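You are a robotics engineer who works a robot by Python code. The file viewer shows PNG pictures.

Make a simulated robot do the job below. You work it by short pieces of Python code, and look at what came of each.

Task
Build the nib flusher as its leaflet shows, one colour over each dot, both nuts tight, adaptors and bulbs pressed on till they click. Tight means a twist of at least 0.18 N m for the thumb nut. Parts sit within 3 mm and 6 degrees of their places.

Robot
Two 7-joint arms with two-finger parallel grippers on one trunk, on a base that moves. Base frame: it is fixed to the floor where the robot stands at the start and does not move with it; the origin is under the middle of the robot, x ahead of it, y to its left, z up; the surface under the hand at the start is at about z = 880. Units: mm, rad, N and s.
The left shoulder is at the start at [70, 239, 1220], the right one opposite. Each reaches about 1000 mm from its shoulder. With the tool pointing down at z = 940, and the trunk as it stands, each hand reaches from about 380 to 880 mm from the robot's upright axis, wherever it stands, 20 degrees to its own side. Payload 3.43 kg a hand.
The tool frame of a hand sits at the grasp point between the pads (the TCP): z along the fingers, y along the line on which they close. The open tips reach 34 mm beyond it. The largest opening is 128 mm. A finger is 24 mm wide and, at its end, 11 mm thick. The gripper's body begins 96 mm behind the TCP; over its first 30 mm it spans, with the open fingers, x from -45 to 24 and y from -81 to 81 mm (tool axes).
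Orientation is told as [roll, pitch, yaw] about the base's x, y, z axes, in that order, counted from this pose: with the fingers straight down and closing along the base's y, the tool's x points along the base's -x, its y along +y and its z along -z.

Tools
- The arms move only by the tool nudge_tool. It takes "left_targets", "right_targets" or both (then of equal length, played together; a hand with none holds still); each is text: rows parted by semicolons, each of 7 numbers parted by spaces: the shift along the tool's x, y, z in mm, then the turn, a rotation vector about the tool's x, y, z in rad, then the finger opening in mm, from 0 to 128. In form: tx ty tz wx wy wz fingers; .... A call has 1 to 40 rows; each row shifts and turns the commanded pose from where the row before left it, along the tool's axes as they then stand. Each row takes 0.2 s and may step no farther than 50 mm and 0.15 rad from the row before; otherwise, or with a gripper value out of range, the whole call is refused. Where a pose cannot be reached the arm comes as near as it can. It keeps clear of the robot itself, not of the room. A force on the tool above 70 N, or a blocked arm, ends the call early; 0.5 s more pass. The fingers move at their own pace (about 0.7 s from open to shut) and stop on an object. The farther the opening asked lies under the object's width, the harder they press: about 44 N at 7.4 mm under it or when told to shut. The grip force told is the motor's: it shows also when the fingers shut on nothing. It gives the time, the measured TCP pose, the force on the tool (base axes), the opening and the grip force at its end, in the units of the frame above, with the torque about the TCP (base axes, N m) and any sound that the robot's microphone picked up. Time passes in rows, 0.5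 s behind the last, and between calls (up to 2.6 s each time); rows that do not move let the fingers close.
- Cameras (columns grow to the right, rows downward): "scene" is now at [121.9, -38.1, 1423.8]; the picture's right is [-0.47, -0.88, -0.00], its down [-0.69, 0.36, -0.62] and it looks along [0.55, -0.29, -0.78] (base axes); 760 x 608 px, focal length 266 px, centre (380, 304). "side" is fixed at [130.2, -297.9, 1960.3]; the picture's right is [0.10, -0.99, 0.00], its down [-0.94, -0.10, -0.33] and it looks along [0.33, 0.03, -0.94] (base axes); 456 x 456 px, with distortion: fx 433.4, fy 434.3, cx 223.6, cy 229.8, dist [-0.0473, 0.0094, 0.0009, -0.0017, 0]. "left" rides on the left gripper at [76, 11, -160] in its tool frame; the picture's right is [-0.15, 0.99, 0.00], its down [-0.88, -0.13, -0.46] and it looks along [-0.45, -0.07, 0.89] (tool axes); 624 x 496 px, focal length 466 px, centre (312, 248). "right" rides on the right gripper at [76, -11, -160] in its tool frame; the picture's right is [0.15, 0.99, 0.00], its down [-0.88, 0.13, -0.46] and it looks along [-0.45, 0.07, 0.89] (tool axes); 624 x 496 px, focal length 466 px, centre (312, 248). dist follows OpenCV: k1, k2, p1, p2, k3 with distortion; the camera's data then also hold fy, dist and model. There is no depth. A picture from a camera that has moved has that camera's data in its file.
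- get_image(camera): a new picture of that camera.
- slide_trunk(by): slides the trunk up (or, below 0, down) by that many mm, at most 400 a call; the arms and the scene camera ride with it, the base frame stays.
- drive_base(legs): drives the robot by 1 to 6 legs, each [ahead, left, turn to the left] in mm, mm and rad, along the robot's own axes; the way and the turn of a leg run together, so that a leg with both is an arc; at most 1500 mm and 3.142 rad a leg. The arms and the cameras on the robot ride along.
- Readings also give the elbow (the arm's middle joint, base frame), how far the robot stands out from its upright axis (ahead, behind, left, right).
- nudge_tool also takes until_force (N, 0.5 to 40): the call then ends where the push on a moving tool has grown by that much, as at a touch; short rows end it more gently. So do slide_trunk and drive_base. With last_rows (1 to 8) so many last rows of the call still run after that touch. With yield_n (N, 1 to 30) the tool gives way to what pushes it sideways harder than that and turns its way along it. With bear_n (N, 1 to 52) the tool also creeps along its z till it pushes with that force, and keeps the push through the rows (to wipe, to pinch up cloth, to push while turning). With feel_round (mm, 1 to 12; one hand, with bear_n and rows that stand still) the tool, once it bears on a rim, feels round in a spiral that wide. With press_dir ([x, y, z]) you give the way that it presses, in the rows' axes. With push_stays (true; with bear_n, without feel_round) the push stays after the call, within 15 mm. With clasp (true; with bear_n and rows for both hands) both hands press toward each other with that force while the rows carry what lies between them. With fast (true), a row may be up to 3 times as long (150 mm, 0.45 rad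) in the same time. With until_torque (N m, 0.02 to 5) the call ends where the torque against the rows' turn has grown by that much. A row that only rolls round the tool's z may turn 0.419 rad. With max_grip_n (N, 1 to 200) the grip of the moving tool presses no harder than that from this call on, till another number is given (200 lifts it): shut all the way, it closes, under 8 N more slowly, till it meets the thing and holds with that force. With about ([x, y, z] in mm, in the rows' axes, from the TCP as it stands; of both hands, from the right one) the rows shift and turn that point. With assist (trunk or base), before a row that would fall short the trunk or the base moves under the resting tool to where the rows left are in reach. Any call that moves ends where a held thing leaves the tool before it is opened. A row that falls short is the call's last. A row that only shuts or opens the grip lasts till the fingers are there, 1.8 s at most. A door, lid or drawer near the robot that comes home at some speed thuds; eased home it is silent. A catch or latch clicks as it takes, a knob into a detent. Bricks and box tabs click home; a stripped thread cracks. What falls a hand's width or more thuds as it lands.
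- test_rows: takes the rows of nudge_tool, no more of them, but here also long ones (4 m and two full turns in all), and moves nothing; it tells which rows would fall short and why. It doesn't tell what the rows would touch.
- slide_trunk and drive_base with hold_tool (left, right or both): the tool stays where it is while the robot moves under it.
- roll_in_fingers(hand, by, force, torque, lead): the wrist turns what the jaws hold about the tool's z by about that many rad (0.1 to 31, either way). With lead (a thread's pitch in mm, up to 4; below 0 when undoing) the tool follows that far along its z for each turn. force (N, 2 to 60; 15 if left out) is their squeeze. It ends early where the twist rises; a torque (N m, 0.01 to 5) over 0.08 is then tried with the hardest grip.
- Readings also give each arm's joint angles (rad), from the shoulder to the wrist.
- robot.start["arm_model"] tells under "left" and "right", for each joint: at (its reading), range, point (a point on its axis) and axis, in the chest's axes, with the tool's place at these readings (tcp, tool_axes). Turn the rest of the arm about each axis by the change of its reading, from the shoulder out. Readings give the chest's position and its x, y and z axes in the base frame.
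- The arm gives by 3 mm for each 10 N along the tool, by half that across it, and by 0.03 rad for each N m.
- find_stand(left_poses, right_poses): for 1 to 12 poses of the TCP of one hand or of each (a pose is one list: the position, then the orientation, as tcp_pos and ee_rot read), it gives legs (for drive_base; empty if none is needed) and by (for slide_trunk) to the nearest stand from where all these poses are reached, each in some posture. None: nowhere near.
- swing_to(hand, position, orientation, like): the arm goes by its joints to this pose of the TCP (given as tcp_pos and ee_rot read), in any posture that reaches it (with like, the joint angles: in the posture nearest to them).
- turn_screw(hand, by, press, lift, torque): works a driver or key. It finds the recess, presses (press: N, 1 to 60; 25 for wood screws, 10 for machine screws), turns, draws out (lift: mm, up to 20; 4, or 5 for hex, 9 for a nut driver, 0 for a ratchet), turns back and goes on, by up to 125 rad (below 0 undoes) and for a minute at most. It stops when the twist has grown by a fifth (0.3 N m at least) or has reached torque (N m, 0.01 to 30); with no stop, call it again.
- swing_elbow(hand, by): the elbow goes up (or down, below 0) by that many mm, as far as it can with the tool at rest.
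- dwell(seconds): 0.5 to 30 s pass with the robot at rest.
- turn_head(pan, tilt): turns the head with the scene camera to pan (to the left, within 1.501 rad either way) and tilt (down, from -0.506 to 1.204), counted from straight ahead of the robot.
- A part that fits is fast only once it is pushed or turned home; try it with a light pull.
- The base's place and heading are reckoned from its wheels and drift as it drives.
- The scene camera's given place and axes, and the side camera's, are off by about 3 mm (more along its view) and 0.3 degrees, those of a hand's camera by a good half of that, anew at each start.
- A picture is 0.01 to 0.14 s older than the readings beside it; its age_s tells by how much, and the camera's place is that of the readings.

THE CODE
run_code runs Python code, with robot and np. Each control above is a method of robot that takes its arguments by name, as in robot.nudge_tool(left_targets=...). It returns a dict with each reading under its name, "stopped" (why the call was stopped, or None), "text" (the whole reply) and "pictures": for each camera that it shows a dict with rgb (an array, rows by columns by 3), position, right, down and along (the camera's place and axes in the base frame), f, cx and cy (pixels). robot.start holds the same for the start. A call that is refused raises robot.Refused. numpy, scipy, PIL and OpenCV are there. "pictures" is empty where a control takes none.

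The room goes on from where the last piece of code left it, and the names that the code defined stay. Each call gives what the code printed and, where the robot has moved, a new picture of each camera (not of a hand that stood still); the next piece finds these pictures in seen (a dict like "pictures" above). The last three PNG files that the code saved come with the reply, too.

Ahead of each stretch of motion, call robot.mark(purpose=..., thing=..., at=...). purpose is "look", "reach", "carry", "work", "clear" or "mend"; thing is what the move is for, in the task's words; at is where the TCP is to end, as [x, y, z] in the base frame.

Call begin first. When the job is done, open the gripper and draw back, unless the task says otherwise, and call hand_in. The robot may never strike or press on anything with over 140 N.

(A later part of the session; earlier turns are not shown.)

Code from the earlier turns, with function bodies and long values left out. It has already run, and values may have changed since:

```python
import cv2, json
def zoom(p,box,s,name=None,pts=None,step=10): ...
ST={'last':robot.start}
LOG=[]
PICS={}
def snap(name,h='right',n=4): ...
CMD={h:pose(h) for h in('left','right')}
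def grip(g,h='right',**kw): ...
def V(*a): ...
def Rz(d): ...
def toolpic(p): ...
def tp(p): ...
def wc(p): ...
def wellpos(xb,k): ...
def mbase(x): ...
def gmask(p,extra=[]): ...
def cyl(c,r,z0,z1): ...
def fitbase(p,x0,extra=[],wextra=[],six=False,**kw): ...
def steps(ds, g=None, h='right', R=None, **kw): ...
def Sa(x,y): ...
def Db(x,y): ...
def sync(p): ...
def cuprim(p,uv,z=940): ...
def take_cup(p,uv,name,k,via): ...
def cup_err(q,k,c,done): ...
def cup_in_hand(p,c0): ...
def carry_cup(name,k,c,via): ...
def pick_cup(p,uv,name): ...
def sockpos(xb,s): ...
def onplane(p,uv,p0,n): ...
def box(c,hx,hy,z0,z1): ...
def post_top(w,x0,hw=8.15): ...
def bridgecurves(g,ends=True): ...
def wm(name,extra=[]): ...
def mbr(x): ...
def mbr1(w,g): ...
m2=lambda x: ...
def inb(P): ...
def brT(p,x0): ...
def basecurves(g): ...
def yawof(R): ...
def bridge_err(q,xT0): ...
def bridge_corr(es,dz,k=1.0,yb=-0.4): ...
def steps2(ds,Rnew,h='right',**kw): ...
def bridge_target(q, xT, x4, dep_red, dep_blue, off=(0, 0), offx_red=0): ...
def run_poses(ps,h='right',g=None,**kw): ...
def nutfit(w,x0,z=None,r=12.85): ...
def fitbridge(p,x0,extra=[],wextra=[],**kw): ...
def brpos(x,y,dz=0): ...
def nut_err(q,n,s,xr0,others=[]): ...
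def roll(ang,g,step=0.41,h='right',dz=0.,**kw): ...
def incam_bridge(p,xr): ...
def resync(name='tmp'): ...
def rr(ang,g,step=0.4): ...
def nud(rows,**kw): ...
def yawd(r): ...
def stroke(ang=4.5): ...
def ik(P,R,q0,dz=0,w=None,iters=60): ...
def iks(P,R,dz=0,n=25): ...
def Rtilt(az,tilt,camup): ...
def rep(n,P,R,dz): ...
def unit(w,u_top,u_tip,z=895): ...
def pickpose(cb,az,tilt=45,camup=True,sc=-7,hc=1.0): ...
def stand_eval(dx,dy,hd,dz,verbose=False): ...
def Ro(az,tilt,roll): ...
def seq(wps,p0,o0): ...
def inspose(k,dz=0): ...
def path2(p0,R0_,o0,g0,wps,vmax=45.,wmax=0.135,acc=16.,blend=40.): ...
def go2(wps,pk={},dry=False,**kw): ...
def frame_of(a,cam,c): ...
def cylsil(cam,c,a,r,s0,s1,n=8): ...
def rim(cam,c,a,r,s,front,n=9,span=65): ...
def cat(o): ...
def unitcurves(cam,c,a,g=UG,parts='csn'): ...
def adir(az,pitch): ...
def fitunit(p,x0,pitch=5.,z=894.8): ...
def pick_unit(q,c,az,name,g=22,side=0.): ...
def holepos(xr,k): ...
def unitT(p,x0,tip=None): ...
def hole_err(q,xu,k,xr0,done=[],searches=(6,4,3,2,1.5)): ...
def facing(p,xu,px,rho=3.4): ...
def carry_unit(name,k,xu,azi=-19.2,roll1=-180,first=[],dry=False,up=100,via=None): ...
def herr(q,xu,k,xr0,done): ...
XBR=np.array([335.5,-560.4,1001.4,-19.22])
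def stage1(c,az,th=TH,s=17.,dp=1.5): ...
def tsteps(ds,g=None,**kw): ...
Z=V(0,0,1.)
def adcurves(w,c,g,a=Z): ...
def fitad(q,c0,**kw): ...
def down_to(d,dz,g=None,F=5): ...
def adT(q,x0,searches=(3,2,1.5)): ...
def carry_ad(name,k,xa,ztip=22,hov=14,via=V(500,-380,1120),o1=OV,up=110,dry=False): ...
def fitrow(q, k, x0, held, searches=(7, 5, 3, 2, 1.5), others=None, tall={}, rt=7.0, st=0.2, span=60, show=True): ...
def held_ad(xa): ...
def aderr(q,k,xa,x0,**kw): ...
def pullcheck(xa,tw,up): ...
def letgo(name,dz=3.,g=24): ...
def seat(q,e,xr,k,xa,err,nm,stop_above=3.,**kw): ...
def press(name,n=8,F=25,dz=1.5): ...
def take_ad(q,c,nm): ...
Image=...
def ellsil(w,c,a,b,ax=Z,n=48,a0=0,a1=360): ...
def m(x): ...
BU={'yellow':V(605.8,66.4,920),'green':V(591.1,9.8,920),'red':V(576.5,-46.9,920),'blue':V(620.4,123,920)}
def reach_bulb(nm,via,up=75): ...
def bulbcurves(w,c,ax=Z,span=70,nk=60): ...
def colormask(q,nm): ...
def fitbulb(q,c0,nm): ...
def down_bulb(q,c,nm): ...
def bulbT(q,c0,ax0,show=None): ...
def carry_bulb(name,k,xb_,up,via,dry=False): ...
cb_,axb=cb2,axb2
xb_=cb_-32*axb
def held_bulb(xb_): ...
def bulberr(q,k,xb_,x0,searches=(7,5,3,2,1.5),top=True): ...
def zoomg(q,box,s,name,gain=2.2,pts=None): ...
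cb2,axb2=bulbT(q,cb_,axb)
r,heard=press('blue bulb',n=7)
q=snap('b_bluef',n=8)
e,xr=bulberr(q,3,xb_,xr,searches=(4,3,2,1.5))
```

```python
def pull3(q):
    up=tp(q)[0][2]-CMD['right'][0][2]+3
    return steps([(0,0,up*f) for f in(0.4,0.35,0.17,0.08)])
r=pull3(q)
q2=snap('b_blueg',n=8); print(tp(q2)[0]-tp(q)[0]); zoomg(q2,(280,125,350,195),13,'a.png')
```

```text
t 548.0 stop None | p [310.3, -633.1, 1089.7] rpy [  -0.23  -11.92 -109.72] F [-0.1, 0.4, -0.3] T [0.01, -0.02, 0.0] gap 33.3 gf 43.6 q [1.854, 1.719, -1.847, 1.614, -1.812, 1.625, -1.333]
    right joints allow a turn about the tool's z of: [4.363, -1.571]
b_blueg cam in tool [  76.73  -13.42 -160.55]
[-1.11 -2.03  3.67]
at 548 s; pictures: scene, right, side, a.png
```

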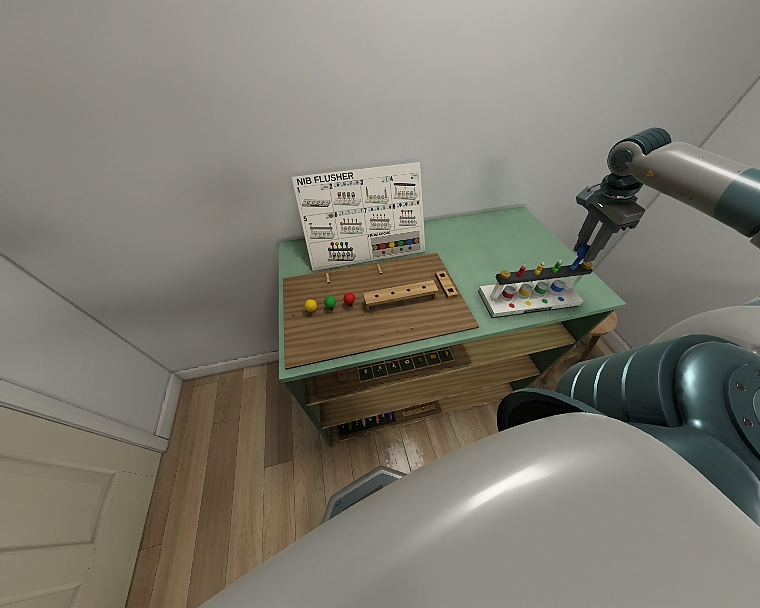

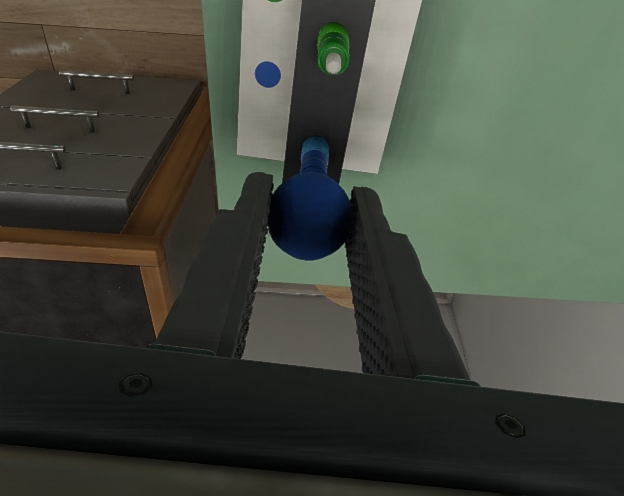

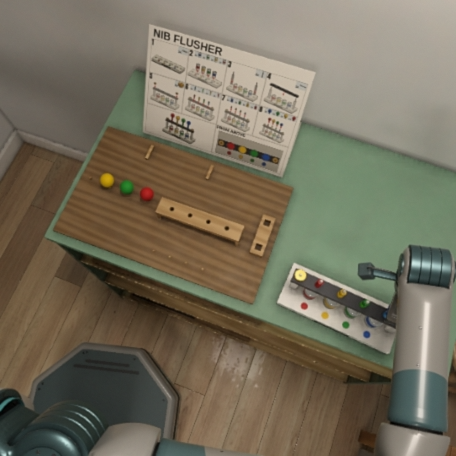

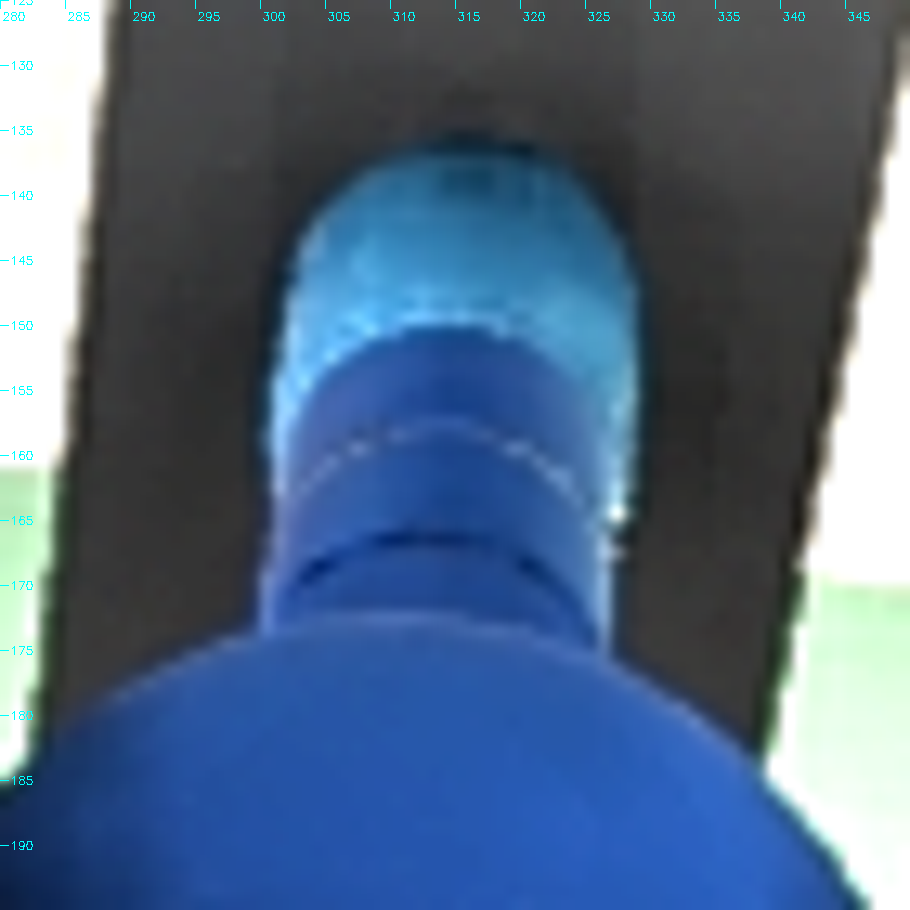

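```python
r=letgo('blue bulb',3.6,g=50)
q=snap('b_blueh'); zoomg(q,(240,110,390,280),5,'b.png',gain=1.6); sync(q)
q=reach_bulb('green',V(490,-310,1125),up=60)
c=fitbulb(q,BU['green'],'green')
zoom(ST['fitpts'][0],(230,90,400,250),6,'a.png',ST['fitpts'][1])
```

```text
t 549.2 stop None | p [309.3, -632.0, 1086.1] rpy [  -0.11  -11.92 -109.66] F [-1.0, 0.7, -0.5] T [0.01, -0.05, 0.0] gap 50.4 gf 0.0 q [1.847, 1.717, -1.852, 1.613, -1.812, 1.614, -1.332]
    right joints allow a turn about the tool's z of: [4.363, -1.571]
b_blueh cam in tool [  75.6   -11.53 -159.22]
23 rows; every row is in reach
t 554.9 stop None | p [594.9, 10.6, 988.3] rpy [  -0.11  -11.92 -109.66] F [0.0, 0.5, -0.5] T [0.01, 0.0, 0.01] gap 50.4 gf 0.0 q [1.553, 0.37, -1.855, 1.471, -1.585, 1.484, -0.124]
    right joints allow a turn about the tool's z of: [3.142, -2.793]
green_ba cam in tool [  74.84  -12.94 -158.85]
bulb 46 [590.39  10.07 920.  ] tool [12.63 -2.7  65.73]
at 555 s; pictures: scene, right, side, b.png, a.png
```

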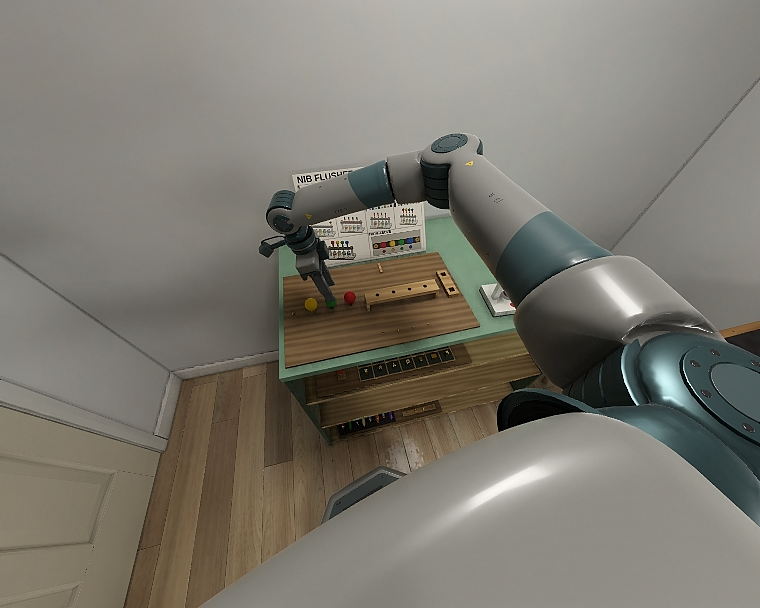

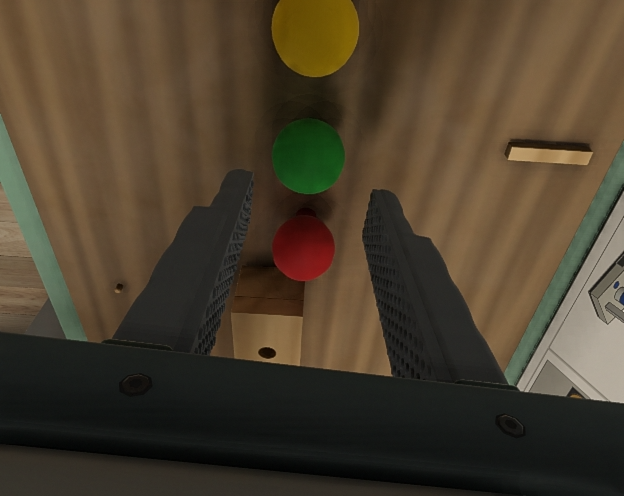

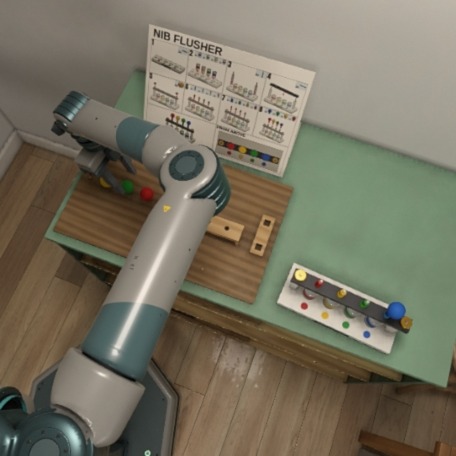

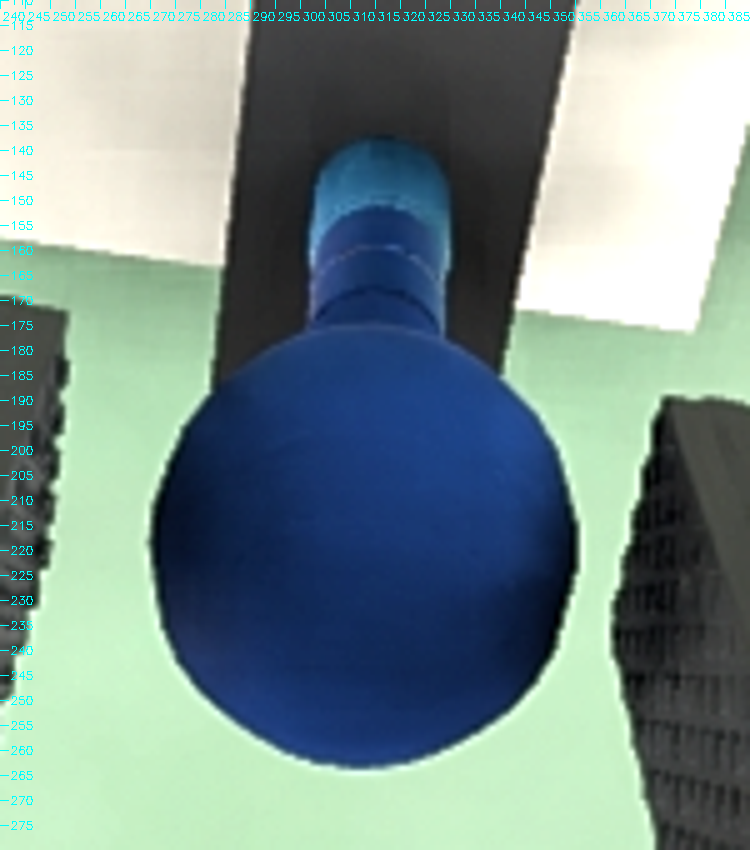

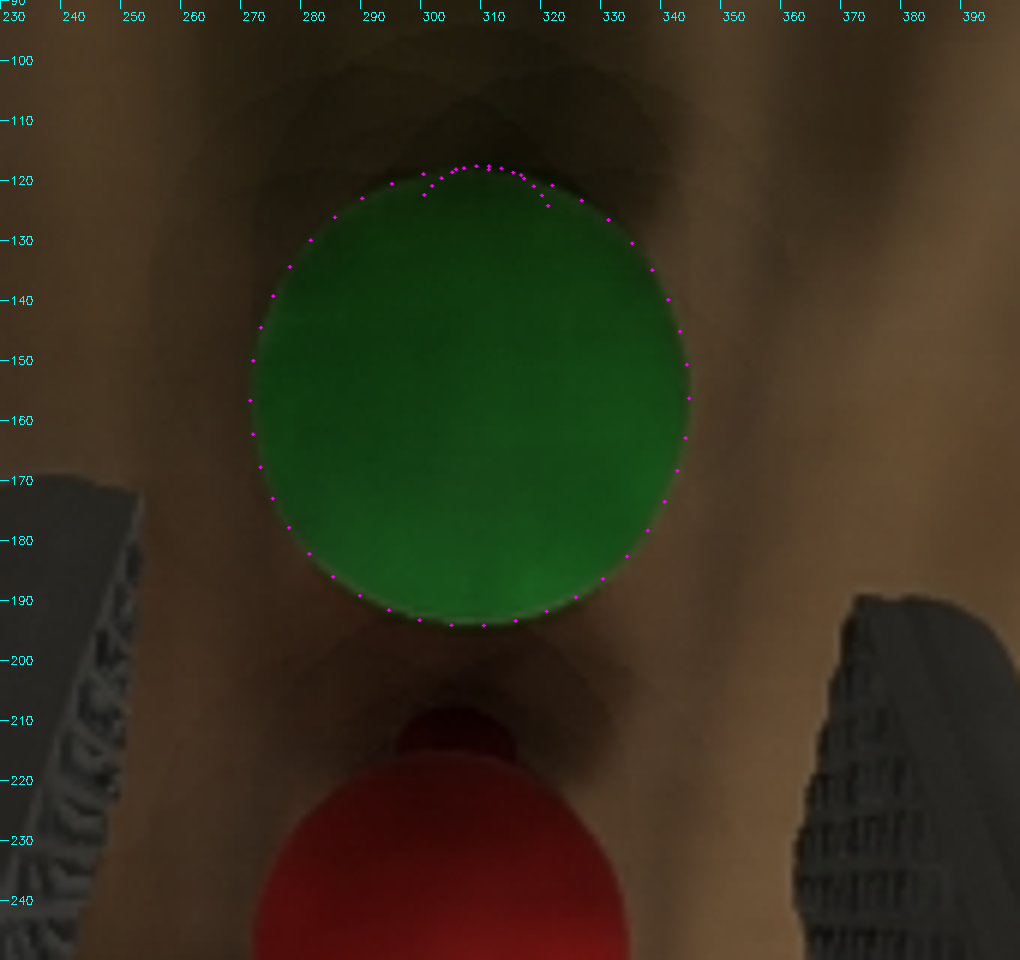

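```python
def take_bulb(q,c,nm):
    q,c=down_bulb(q,c,nm); t,Rt=tp(q); cb_=(c-t)@Rt; ax0=Z@Rt
    zoom(ST['fitpts'][0],(230,130,400,290),3,'c.png',ST['fitpts'][1])
    if abs(cb_[1])>3 or abs(cb_[0])>4: raise RuntimeError('look')
    if abs(cb_[1])>0.6:
        r=tsteps([(0,cb_[1],0),(0,0,0),(0,0,0)],g=[44,44,0],max_grip_n=40)
    else: r=grip(0,max_grip_n=40)
    cb_[1]=0
    q=snap(nm+'_bc'); cb_,axb=bulbT(q,cb_,ax0); print(cb_,np.degrees(axb-ax0)); sync(q); return cb_,axb
cb_,axb=take_bulb(q,c,'green')
q=carry_bulb('green bulb',2,cb_-32*axb,110,V(490,-320,1130))
cb_,axb=bulbT(q,cb_,axb); xb_=cb_-32*axb; print(xb_,np.degrees(tp(q)[1]@axb))
zoomg(toolpic(q),(260,140,370,210),6,'b.png',1.6,ST['upts'])
e,xr=bulberr(q,2,xb_,XBR)
zoom(ST['fitpts'][0],(230,20,400,220),5,'a.png',ST['fitpts'][1])
```

```text
t 556.4 stop None | p [593.7, 16.4, 941.7] rpy [  -0.11  -11.97 -109.66] F [-0.4, -1.1, 0.6] T [0.01, 0.01, 0.02] gap 44.0 gf 0.0 q [1.485, 0.34, -1.876, 1.417, -1.63, 1.435, -0.126]
    right joints allow a turn about the tool's z of: [3.142, -2.793]
green_bb cam in tool [  77.34  -12.11 -159.6 ]
bulb 51 [591.11  11.34 920.  ] tool [-2.55 -0.45 21.79]
t 556.9 stop None | p [594.0, 16.8, 941.7] rpy [  -0.4   -12.09 -109.61] F [0.6, 0.7, -0.1] T [0.0, -0.01, -0.02] gap 33.3 gf 44.3 q [1.485, 0.339, -1.876, 1.414, -1.628, 1.436, -0.129]
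    right joints allow a turn about the tool's z of: [3.142, -2.793]
green_bc cam in tool [  74.64  -11.07 -159.09]
fit [-2.72 -0.14 21.72 -0.11 -0.35] n 50 mad 0.193 sd [0.04 0.06 0.02 0.16 0.24]
[-2.72 -0.14 21.72] [-0.1  -0.35  0.02]
22 rows; every row is in reach
t 562.4 stop None | p [326.1, -579.8, 1107.8] rpy [  -0.4   -11.97 -109.61] F [-0.9, -0.5, -0.5] T [0.01, 0.02, 0.02] gap 33.1 gf 44.0 q [1.81, 1.689, -1.752, 1.747, -1.782, 1.712, -1.187]
    right joints allow a turn about the tool's z of: [4.189, -1.745]
green bulb_h cam in tool [  75.56  -11.33 -158.25]
fit [-2.65 -0.13 21.75  0.12  0.3 ] n 44 mad 0.276 sd [0.06 0.11 0.04 0.27 0.35]
[ 4.02 -0.02 53.05] [ 0.05 -0.02 57.3 ]
fit [ 336.54 -561.55  999.8   -18.99    0.12    0.17] n 78 mad 0.187 sd [0.05 0.14 0.54 0.13 0.1  0.15]
nipple tip - neck [  3.63   0.39 -12.4 ] row axes [  3.3    1.57 -12.4 ]
at 562 s; pictures: scene, right, side, c.png, b.png, a.png
```

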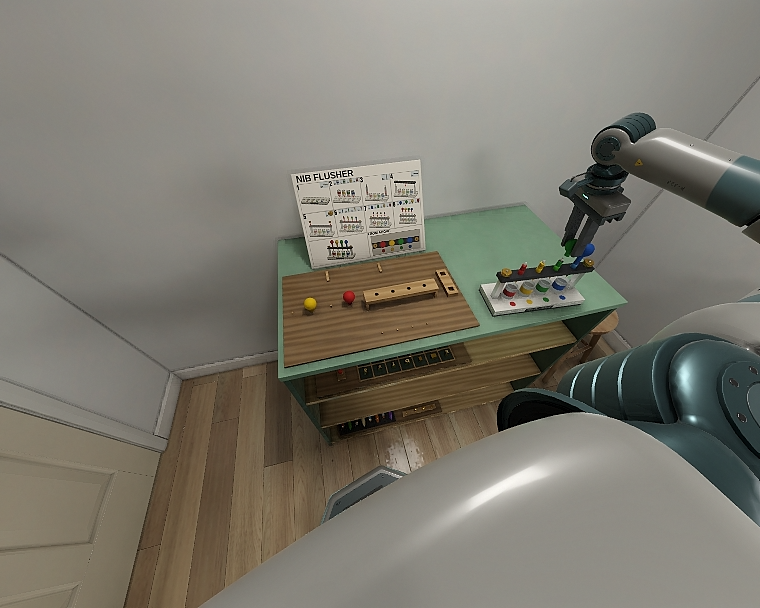

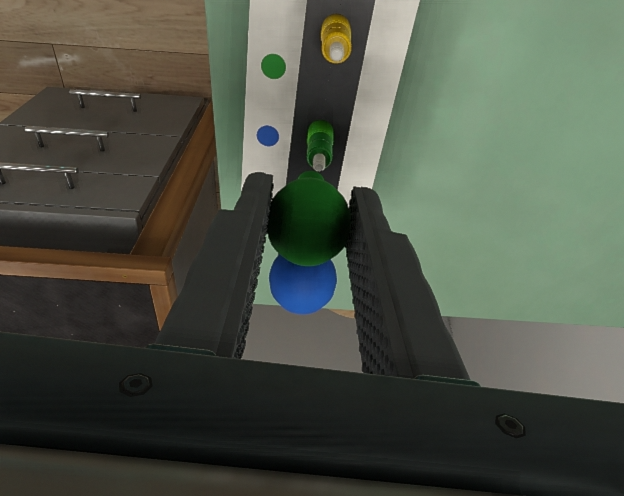

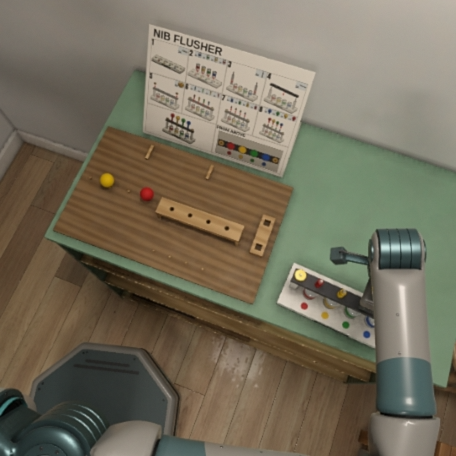

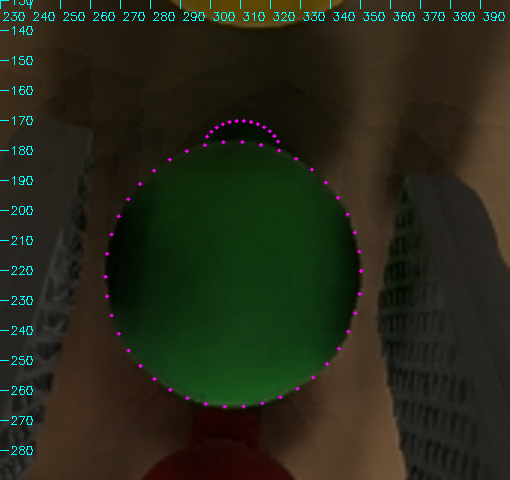

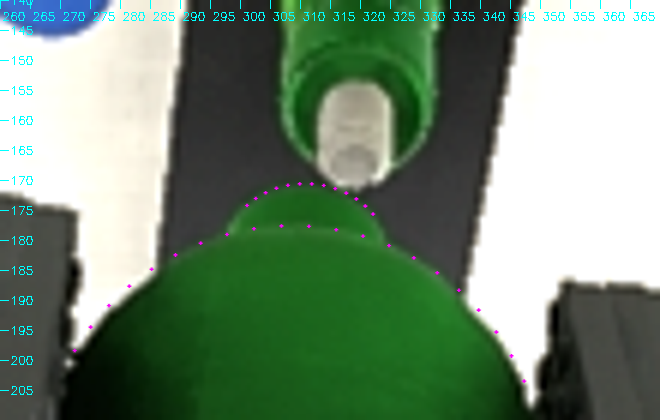

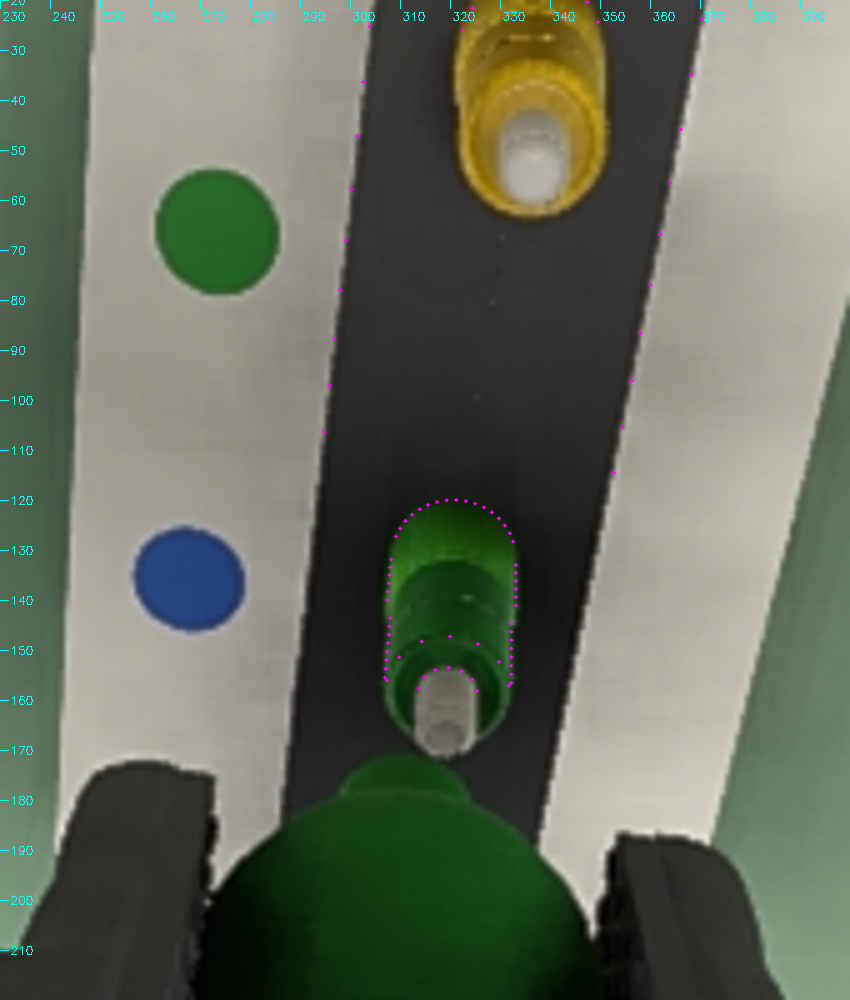

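```python
q,e,xr=seat(q,e,xr,2,xb_,bulberr,'b_green')
zoomg(q,(280,125,350,195),12,'a.png')
```

```text
t 563.7 stop None | p [328.7, -575.2, 1099.3] rpy [  -0.29  -11.97 -109.61] F [0.0, -0.2, 0.5] T [0.0, 0.03, 0.0] gap 33.1 gf 43.6 q [1.794, 1.684, -1.765, 1.752, -1.782, 1.688, -1.173]
    right joints allow a turn about the tool's z of: [4.189, -1.745]
b_greend cam in tool [  74.96  -10.47 -159.47]
fit [ 336.64 -560.78 1001.05  -19.17    0.12   -0.02] n 79 mad 0.146 sd [0.04 0.07 0.18 0.07 0.07 0.07]
nipple tip - neck [ 0.76 -2.95 -4.05] row axes [ 1.69 -2.54 -4.05]
at 564 s; pictures: scene, right, side, a.png
```

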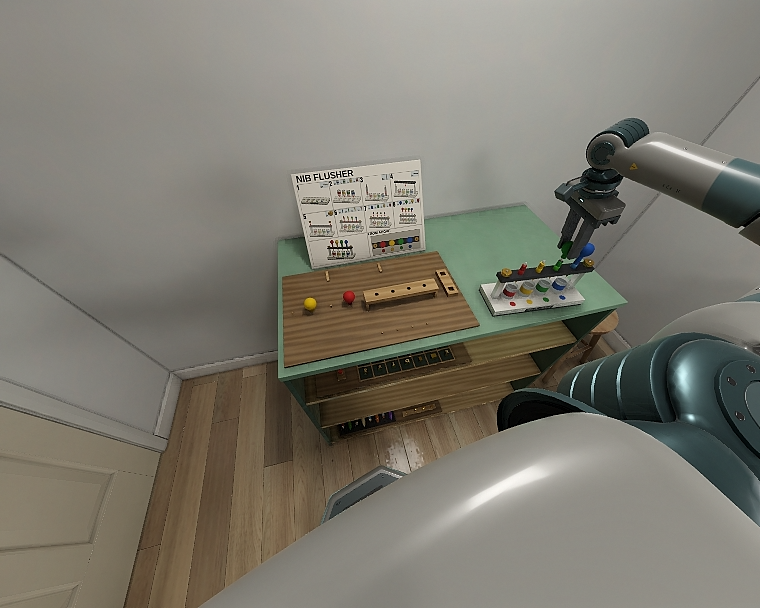

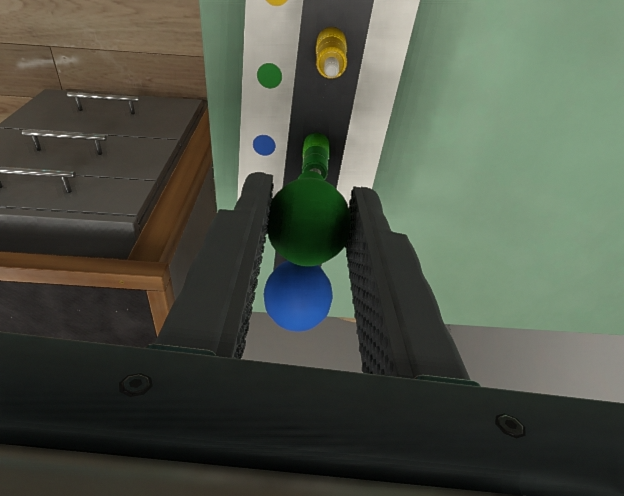

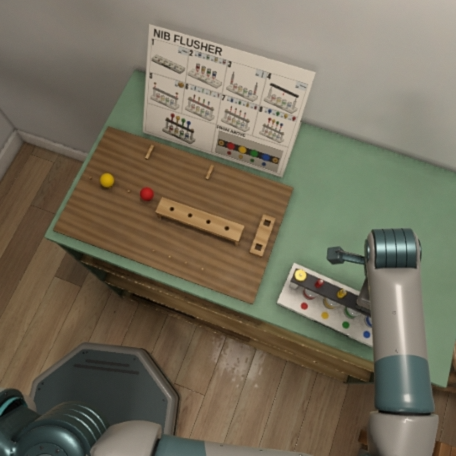

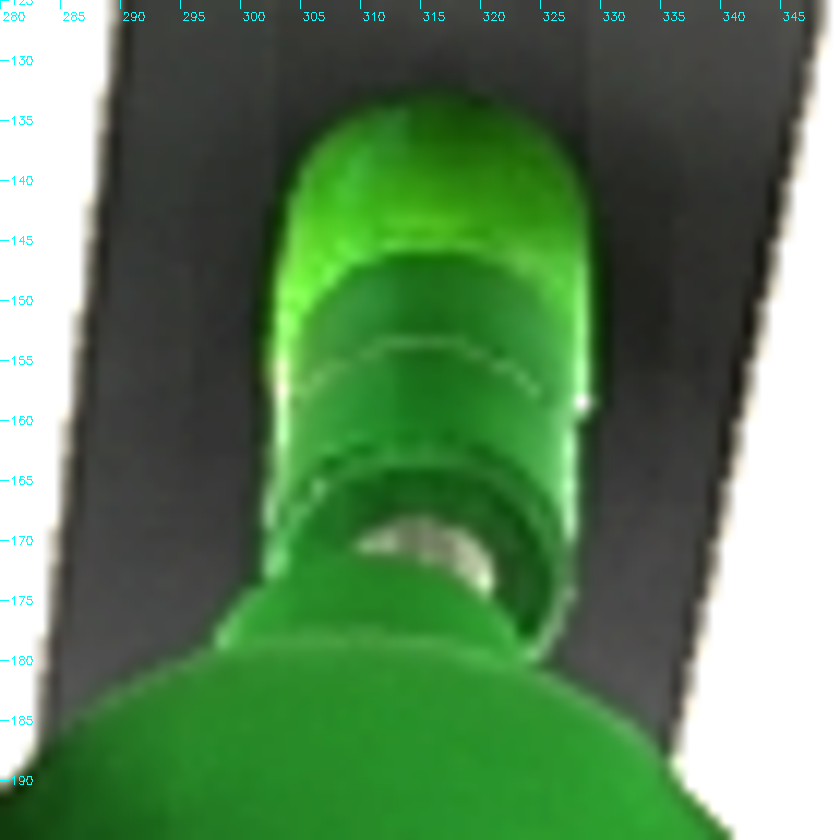

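```python
q,e,xr=seat(q,e-0.5*Rz(-19.2)[:,1]*-1,xr,2,xb_,bulberr,'b_green2',stop_above=2.5)
zoomg(q,(280,125,350,195),12,'a.png')
```

```text
t 564.9 stop None | p [329.6, -577.5, 1098.3] rpy [  -0.29  -11.97 -109.61] F [0.3, 0.0, -0.3] T [-0.01, 0.02, -0.01] gap 33.1 gf 43.6 q [1.791, 1.682, -1.765, 1.745, -1.784, 1.682, -1.176]
    right joints allow a turn about the tool's z of: [4.189, -1.745]
b_green2d cam in tool [  74.5   -12.01 -159.47]
fit [ 335.91 -561.19 1001.25  -19.18    0.03   -0.18] n 78 mad 0.197 sd [0.06 0.15 0.29 0.1  0.09 0.17]
nipple tip - neck [ 0.37 -1.41 -2.85] row axes [ 0.82 -1.21 -2.85]
t 566.8 stop None | p [329.1, -578.9, 1087.7] rpy [  -0.29  -12.09 -109.61] F [0.7, -0.5, 0.8] T [-0.02, 0.02, 0.0] gap 33.1 gf 45.1 q [1.773, 1.681, -1.778, 1.744, -1.785, 1.653, -1.171]
    right joints allow a turn about the tool's z of: [4.189, -1.745]
b_green2e cam in tool [  76.4   -11.61 -159.59]
fit [ 335.59 -560.18 1001.15  -19.22    0.01    0.02] n 73 mad 0.114 sd [0.03 0.06 0.13 0.05 0.04 0.06]
nipple tip - neck [-0.3  -0.53  8.  ] row axes [-0.11 -0.6   8.  ]
at 567 s; pictures: scene, right, side, a.png
```

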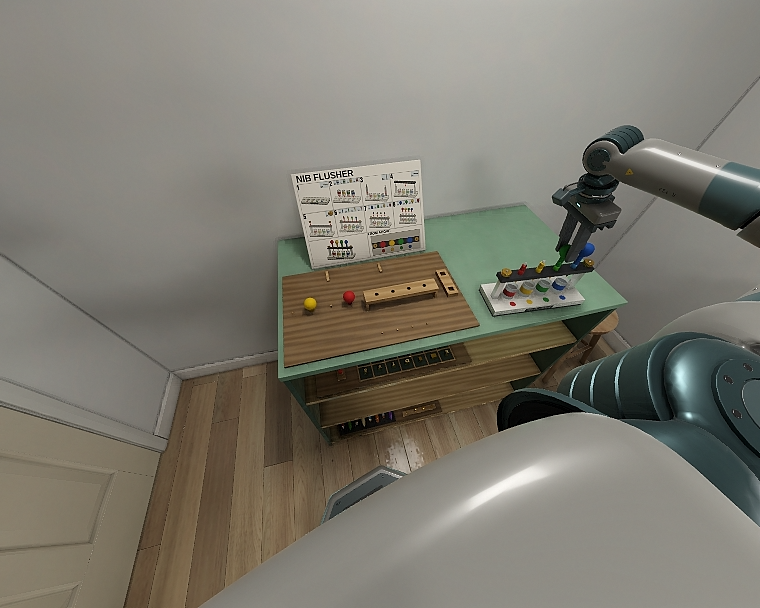

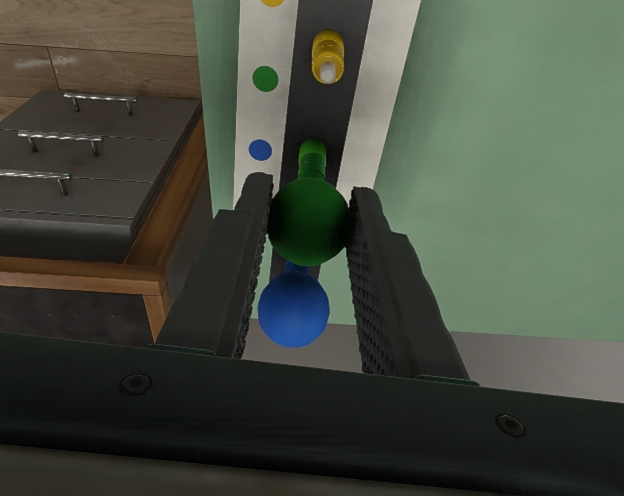

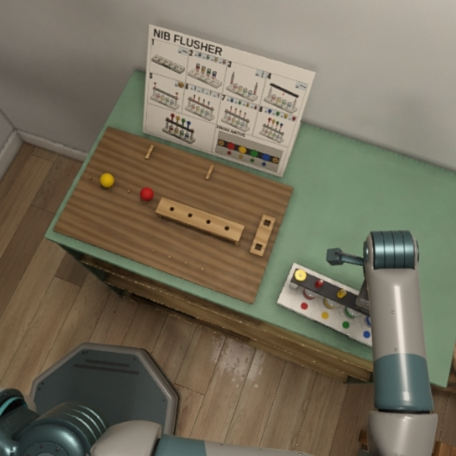

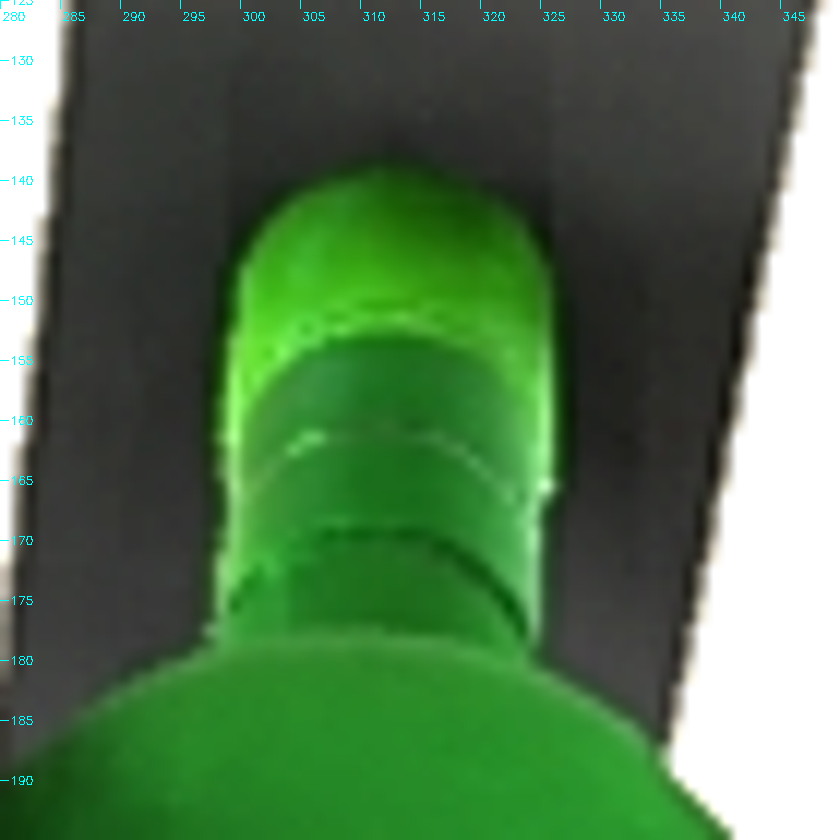

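```python
def finish_bulb(nm,k,xr,n=6):
    r,heard=press(nm+' bulb',n=n)
    q=snap('b_'+nm+'f',n=6); e,xr=bulberr(q,k,xb_,xr,searches=(4,3,2,1.5)); ims=[q]
    if heard:
        r=pull3(q); q2=snap('b_'+nm+'g',n=6); print(tp(q2)[0]-tp(q)[0]); ims.append(q2)
    Image.fromarray(np.hstack([cv2.resize(np.clip(np.asarray(p_['rgb'],float)[125:195,280:345]*2,0,255).astype(np.uint8),None,fx=9,fy=9,interpolation=cv2.INTER_CUBIC) for p_ in ims])).save('a.png')
    return heard
heard=finish_bulb('green',2,xr)
```

```text
t 568.4 stop None | p [329.5, -578.2, 1085.6] rpy [   0.11  -12.49 -109.72] F [-1.3, -1.4, 16.5] T [-0.22, 0.09, -0.01] gap 33.1 gf 43.6 q [1.763, 1.679, -1.78, 1.745, -1.794, 1.641, -1.166]
    right joints allow a turn about the tool's z of: [4.189, -1.745] | heard: snap
b_greenf cam in tool [  75.84  -10.95 -160.63]
fit [ 336.54 -561.1  1001.37  -19.11    0.01    0.4 ] n 72 mad 0.216 sd [0.05 0.14 0.38 0.1  0.09 0.16]
nipple tip - neck [-0.41 -0.89  9.19] row axes [-0.1  -0.97  9.19]
t 569.5 stop None | p [328.8, -579.1, 1089.4] rpy [  -0.17  -11.8  -109.66] F [0.3, 0.8, -0.1] T [0.04, -0.08, 0.0] gap 33.1 gf 43.8 q [1.765, 1.682, -1.765, 1.742, -1.784, 1.655, -1.176]
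    right joints allow a turn about the tool's z of: [4.189, -1.745]
b_greeng cam in tool [  76.38  -10.28 -159.36]
[-0.11 -1.09  2.63]
at 570 s; pictures: scene, side, a.png
```

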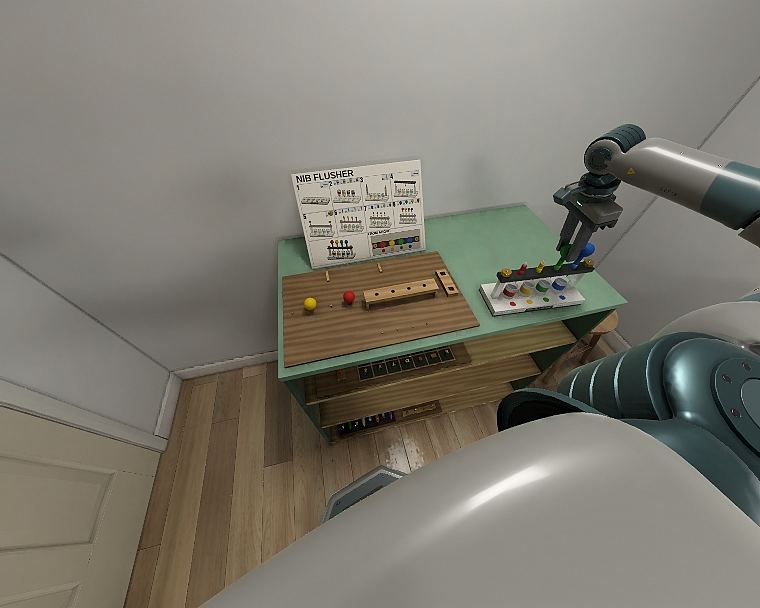

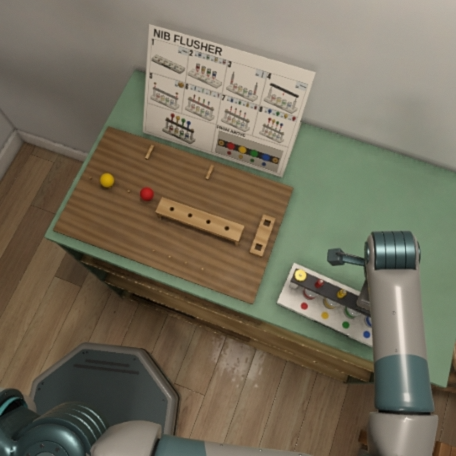

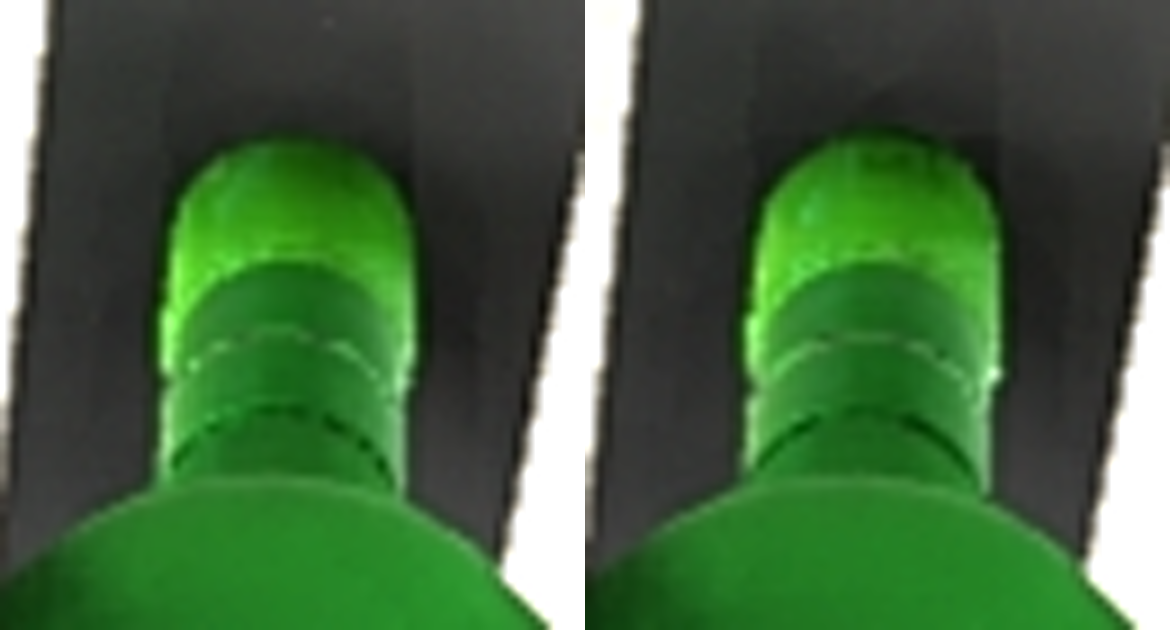

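```python
r=letgo('green bulb',3.4,g=50)
q=snap('b_greenh'); zoomg(q,(240,110,390,350),3,'b.png',gain=1.6); sync(q)
q=reach_bulb('yellow',V(500,-280,1120),up=60)
c=fitbulb(q,BU['yellow'],'yellow')
zoom(ST['fitpts'][0],(230,90,400,250),5,'a.png',ST['fitpts'][1])
```

```text
t 570.6 stop None | p [328.7, -579.0, 1086.1] rpy [  -0.34  -11.97 -109.66] F [-0.4, 0.0, -0.8] T [-0.02, 0.02, -0.03] gap 50.1 gf 0.0 q [1.758, 1.679, -1.77, 1.738, -1.784, 1.646, -1.175]
    right joints allow a turn about the tool's z of: [4.189, -1.745]
b_greenh cam in tool [  74.59   -9.75 -159.29]
23 rows; every row is in reach
t 576.5 stop None | p [610.0, 69.8, 987.6] rpy [  -0.29  -12.03 -109.72] F [-0.8, -0.4, 0.4] T [0.0, 0.0, 0.01] gap 50.1 gf 0.0 q [1.484, 0.243, -1.742, 1.325, -1.634, 1.571, -0.133]
    right joints allow a turn about the tool's z of: [3.142, -2.793]
yellow_ba cam in tool [  74.41  -11.22 -159.87]
bulb 45 [606.5   65.32 920.  ] tool [10.03 -2.5  66.84]
at 577 s; pictures: scene, right, side, b.png, a.png
```

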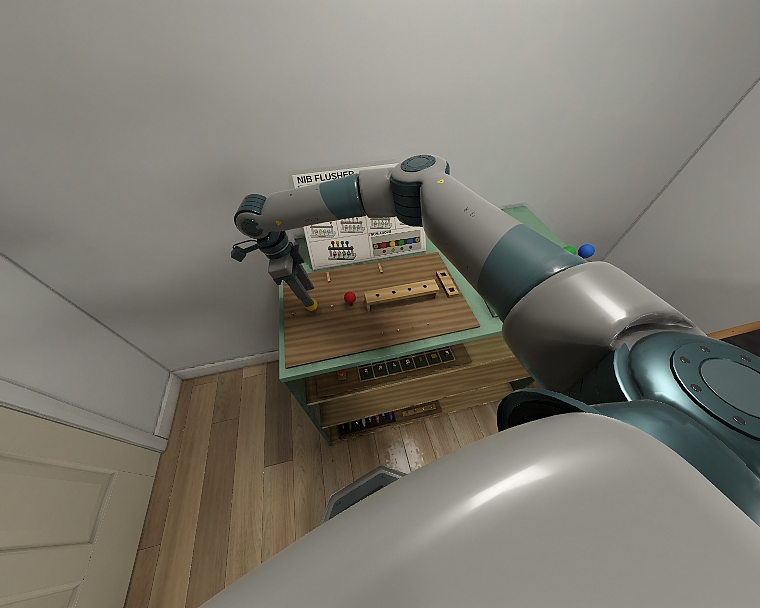

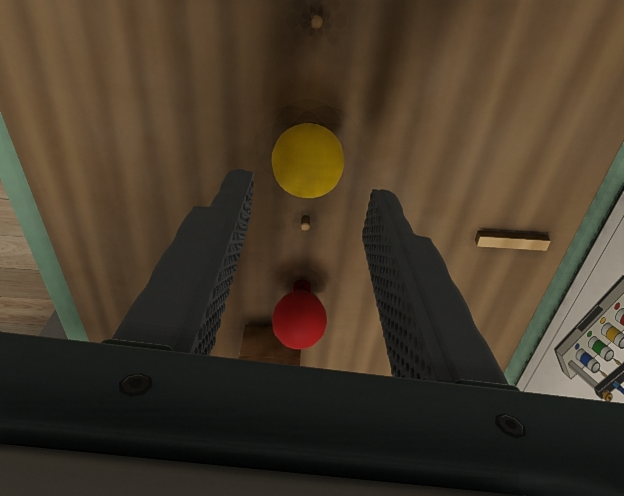

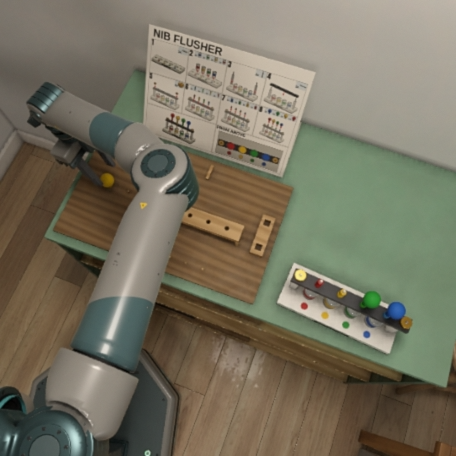

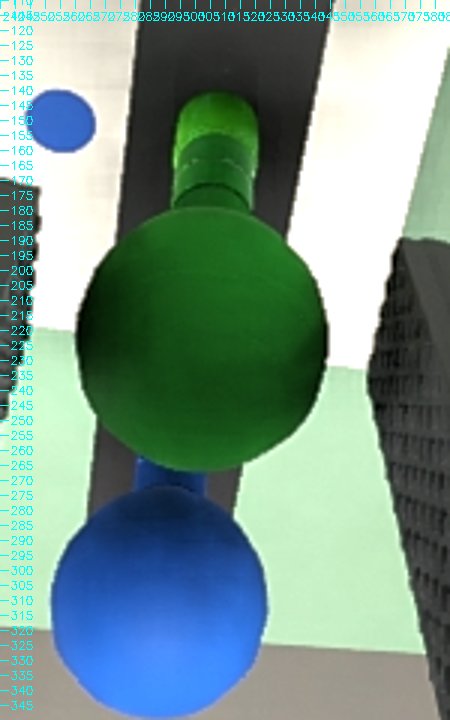

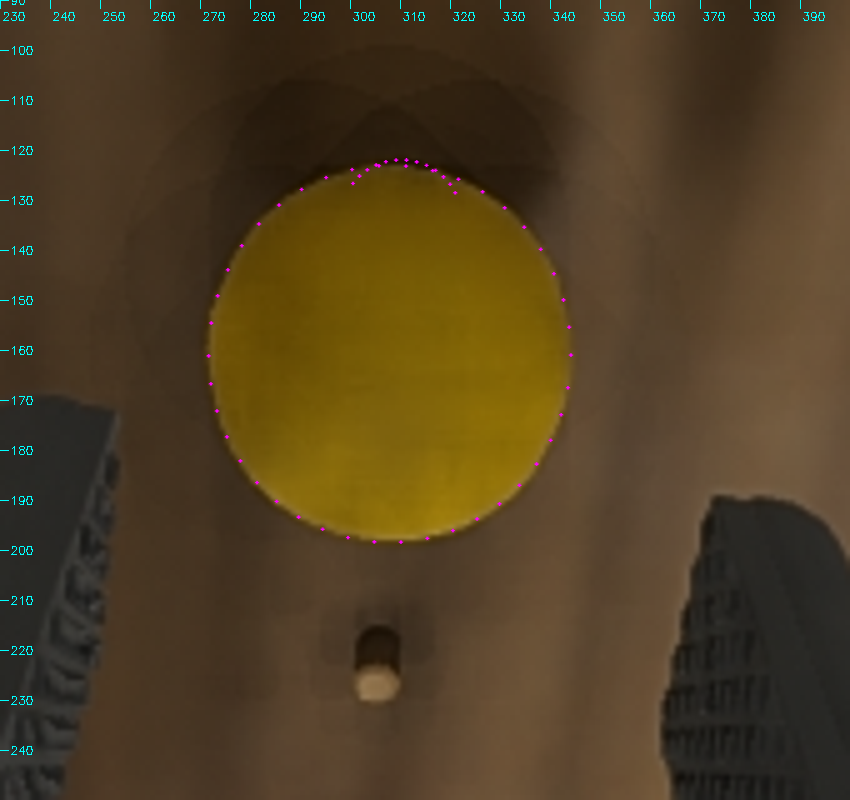

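```python
XBR=np.array([336.4,-560.8,1001.1,-19.2])
cb_,axb=take_bulb(q,c,'yellow')
q=carry_bulb('yellow bulb',1,cb_-32*axb-V(0,2,0),110,V(500,-290,1128))
cb_,axb=bulbT(q,cb_,axb); xb_=cb_-32*axb; print(xb_,np.degrees(tp(q)[1]@axb))
zoomg(toolpic(q),(260,140,370,210),6,'b.png',1.6,ST['upts'])
e,xr=bulberr(q,1,xb_,XBR)
zoom(ST['fitpts'][0],(230,20,400,220),5,'a.png',ST['fitpts'][1])
```

```text
t 577.9 stop None | p [608.3, 72.3, 941.7] rpy [  -0.4   -12.26 -109.61] F [1.2, 0.1, -0.3] T [-0.03, -0.02, 0.02] gap 44.4 gf 0.1 q [1.421, 0.22, -1.766, 1.276, -1.676, 1.518, -0.143]
    right joints allow a turn about the tool's z of: [3.142, -2.793]
yellow_bb cam in tool [  75.61  -11.98 -161.67]
bulb 42 [605.49  66.11 920.  ] tool [-2.47 -0.28 23.83]
t 578.5 stop None | p [608.8, 72.4, 941.5] rpy [  -0.34  -12.32 -109.55] F [-0.4, 0.1, 0.7] T [0.0, 0.03, 0.02] gap 33.3 gf 43.6 q [1.421, 0.216, -1.766, 1.271, -1.674, 1.52, -0.147]
    right joints allow a turn about the tool's z of: [3.142, -2.793]
yellow_bc cam in tool [  74.81  -11.09 -160.8 ]
fit [-2.82 -0.06 23.68 -0.59  0.41] n 49 mad 0.199 sd [0.04 0.07 0.02 0.17 0.26]
[-2.82 -0.06 23.68] [-0.56  0.41  0.12]
22 rows; every row is in reach
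t 584.0 stop None | p [344.5, -527.9, 1106.5] rpy [  -0.29  -11.97 -109.55] F [0.5, 0.7, 0.1] T [0.04, -0.02, -0.01] gap 33.2 gf 44.4 q [1.667, 1.639, -1.658, 1.854, -1.752, 1.695, -1.025]
    right joints allow a turn about the tool's z of: [4.014, -1.92]
yellow bulb_h cam in tool [  75.02  -11.23 -160.81]
fit [-2.83 -0.1  23.67  0.01  0.1 ] n 50 mad 0.272 sd [0.06 0.1  0.03 0.24 0.33]
[ 4.19 -0.14 54.89] [ 0.15 -0.83 57.29]
fit [ 335.38 -561.21 1001.39  -19.25   -0.14    0.13] n 80 mad 0.234 sd [0.16 0.17 0.46 0.13 0.13 0.15]
nipple tip - neck [  2.22  -0.48 -10.11] row axes [  2.26   0.28 -10.11]
at 584 s; pictures: scene, right, side, c.png, b.png, a.png
```

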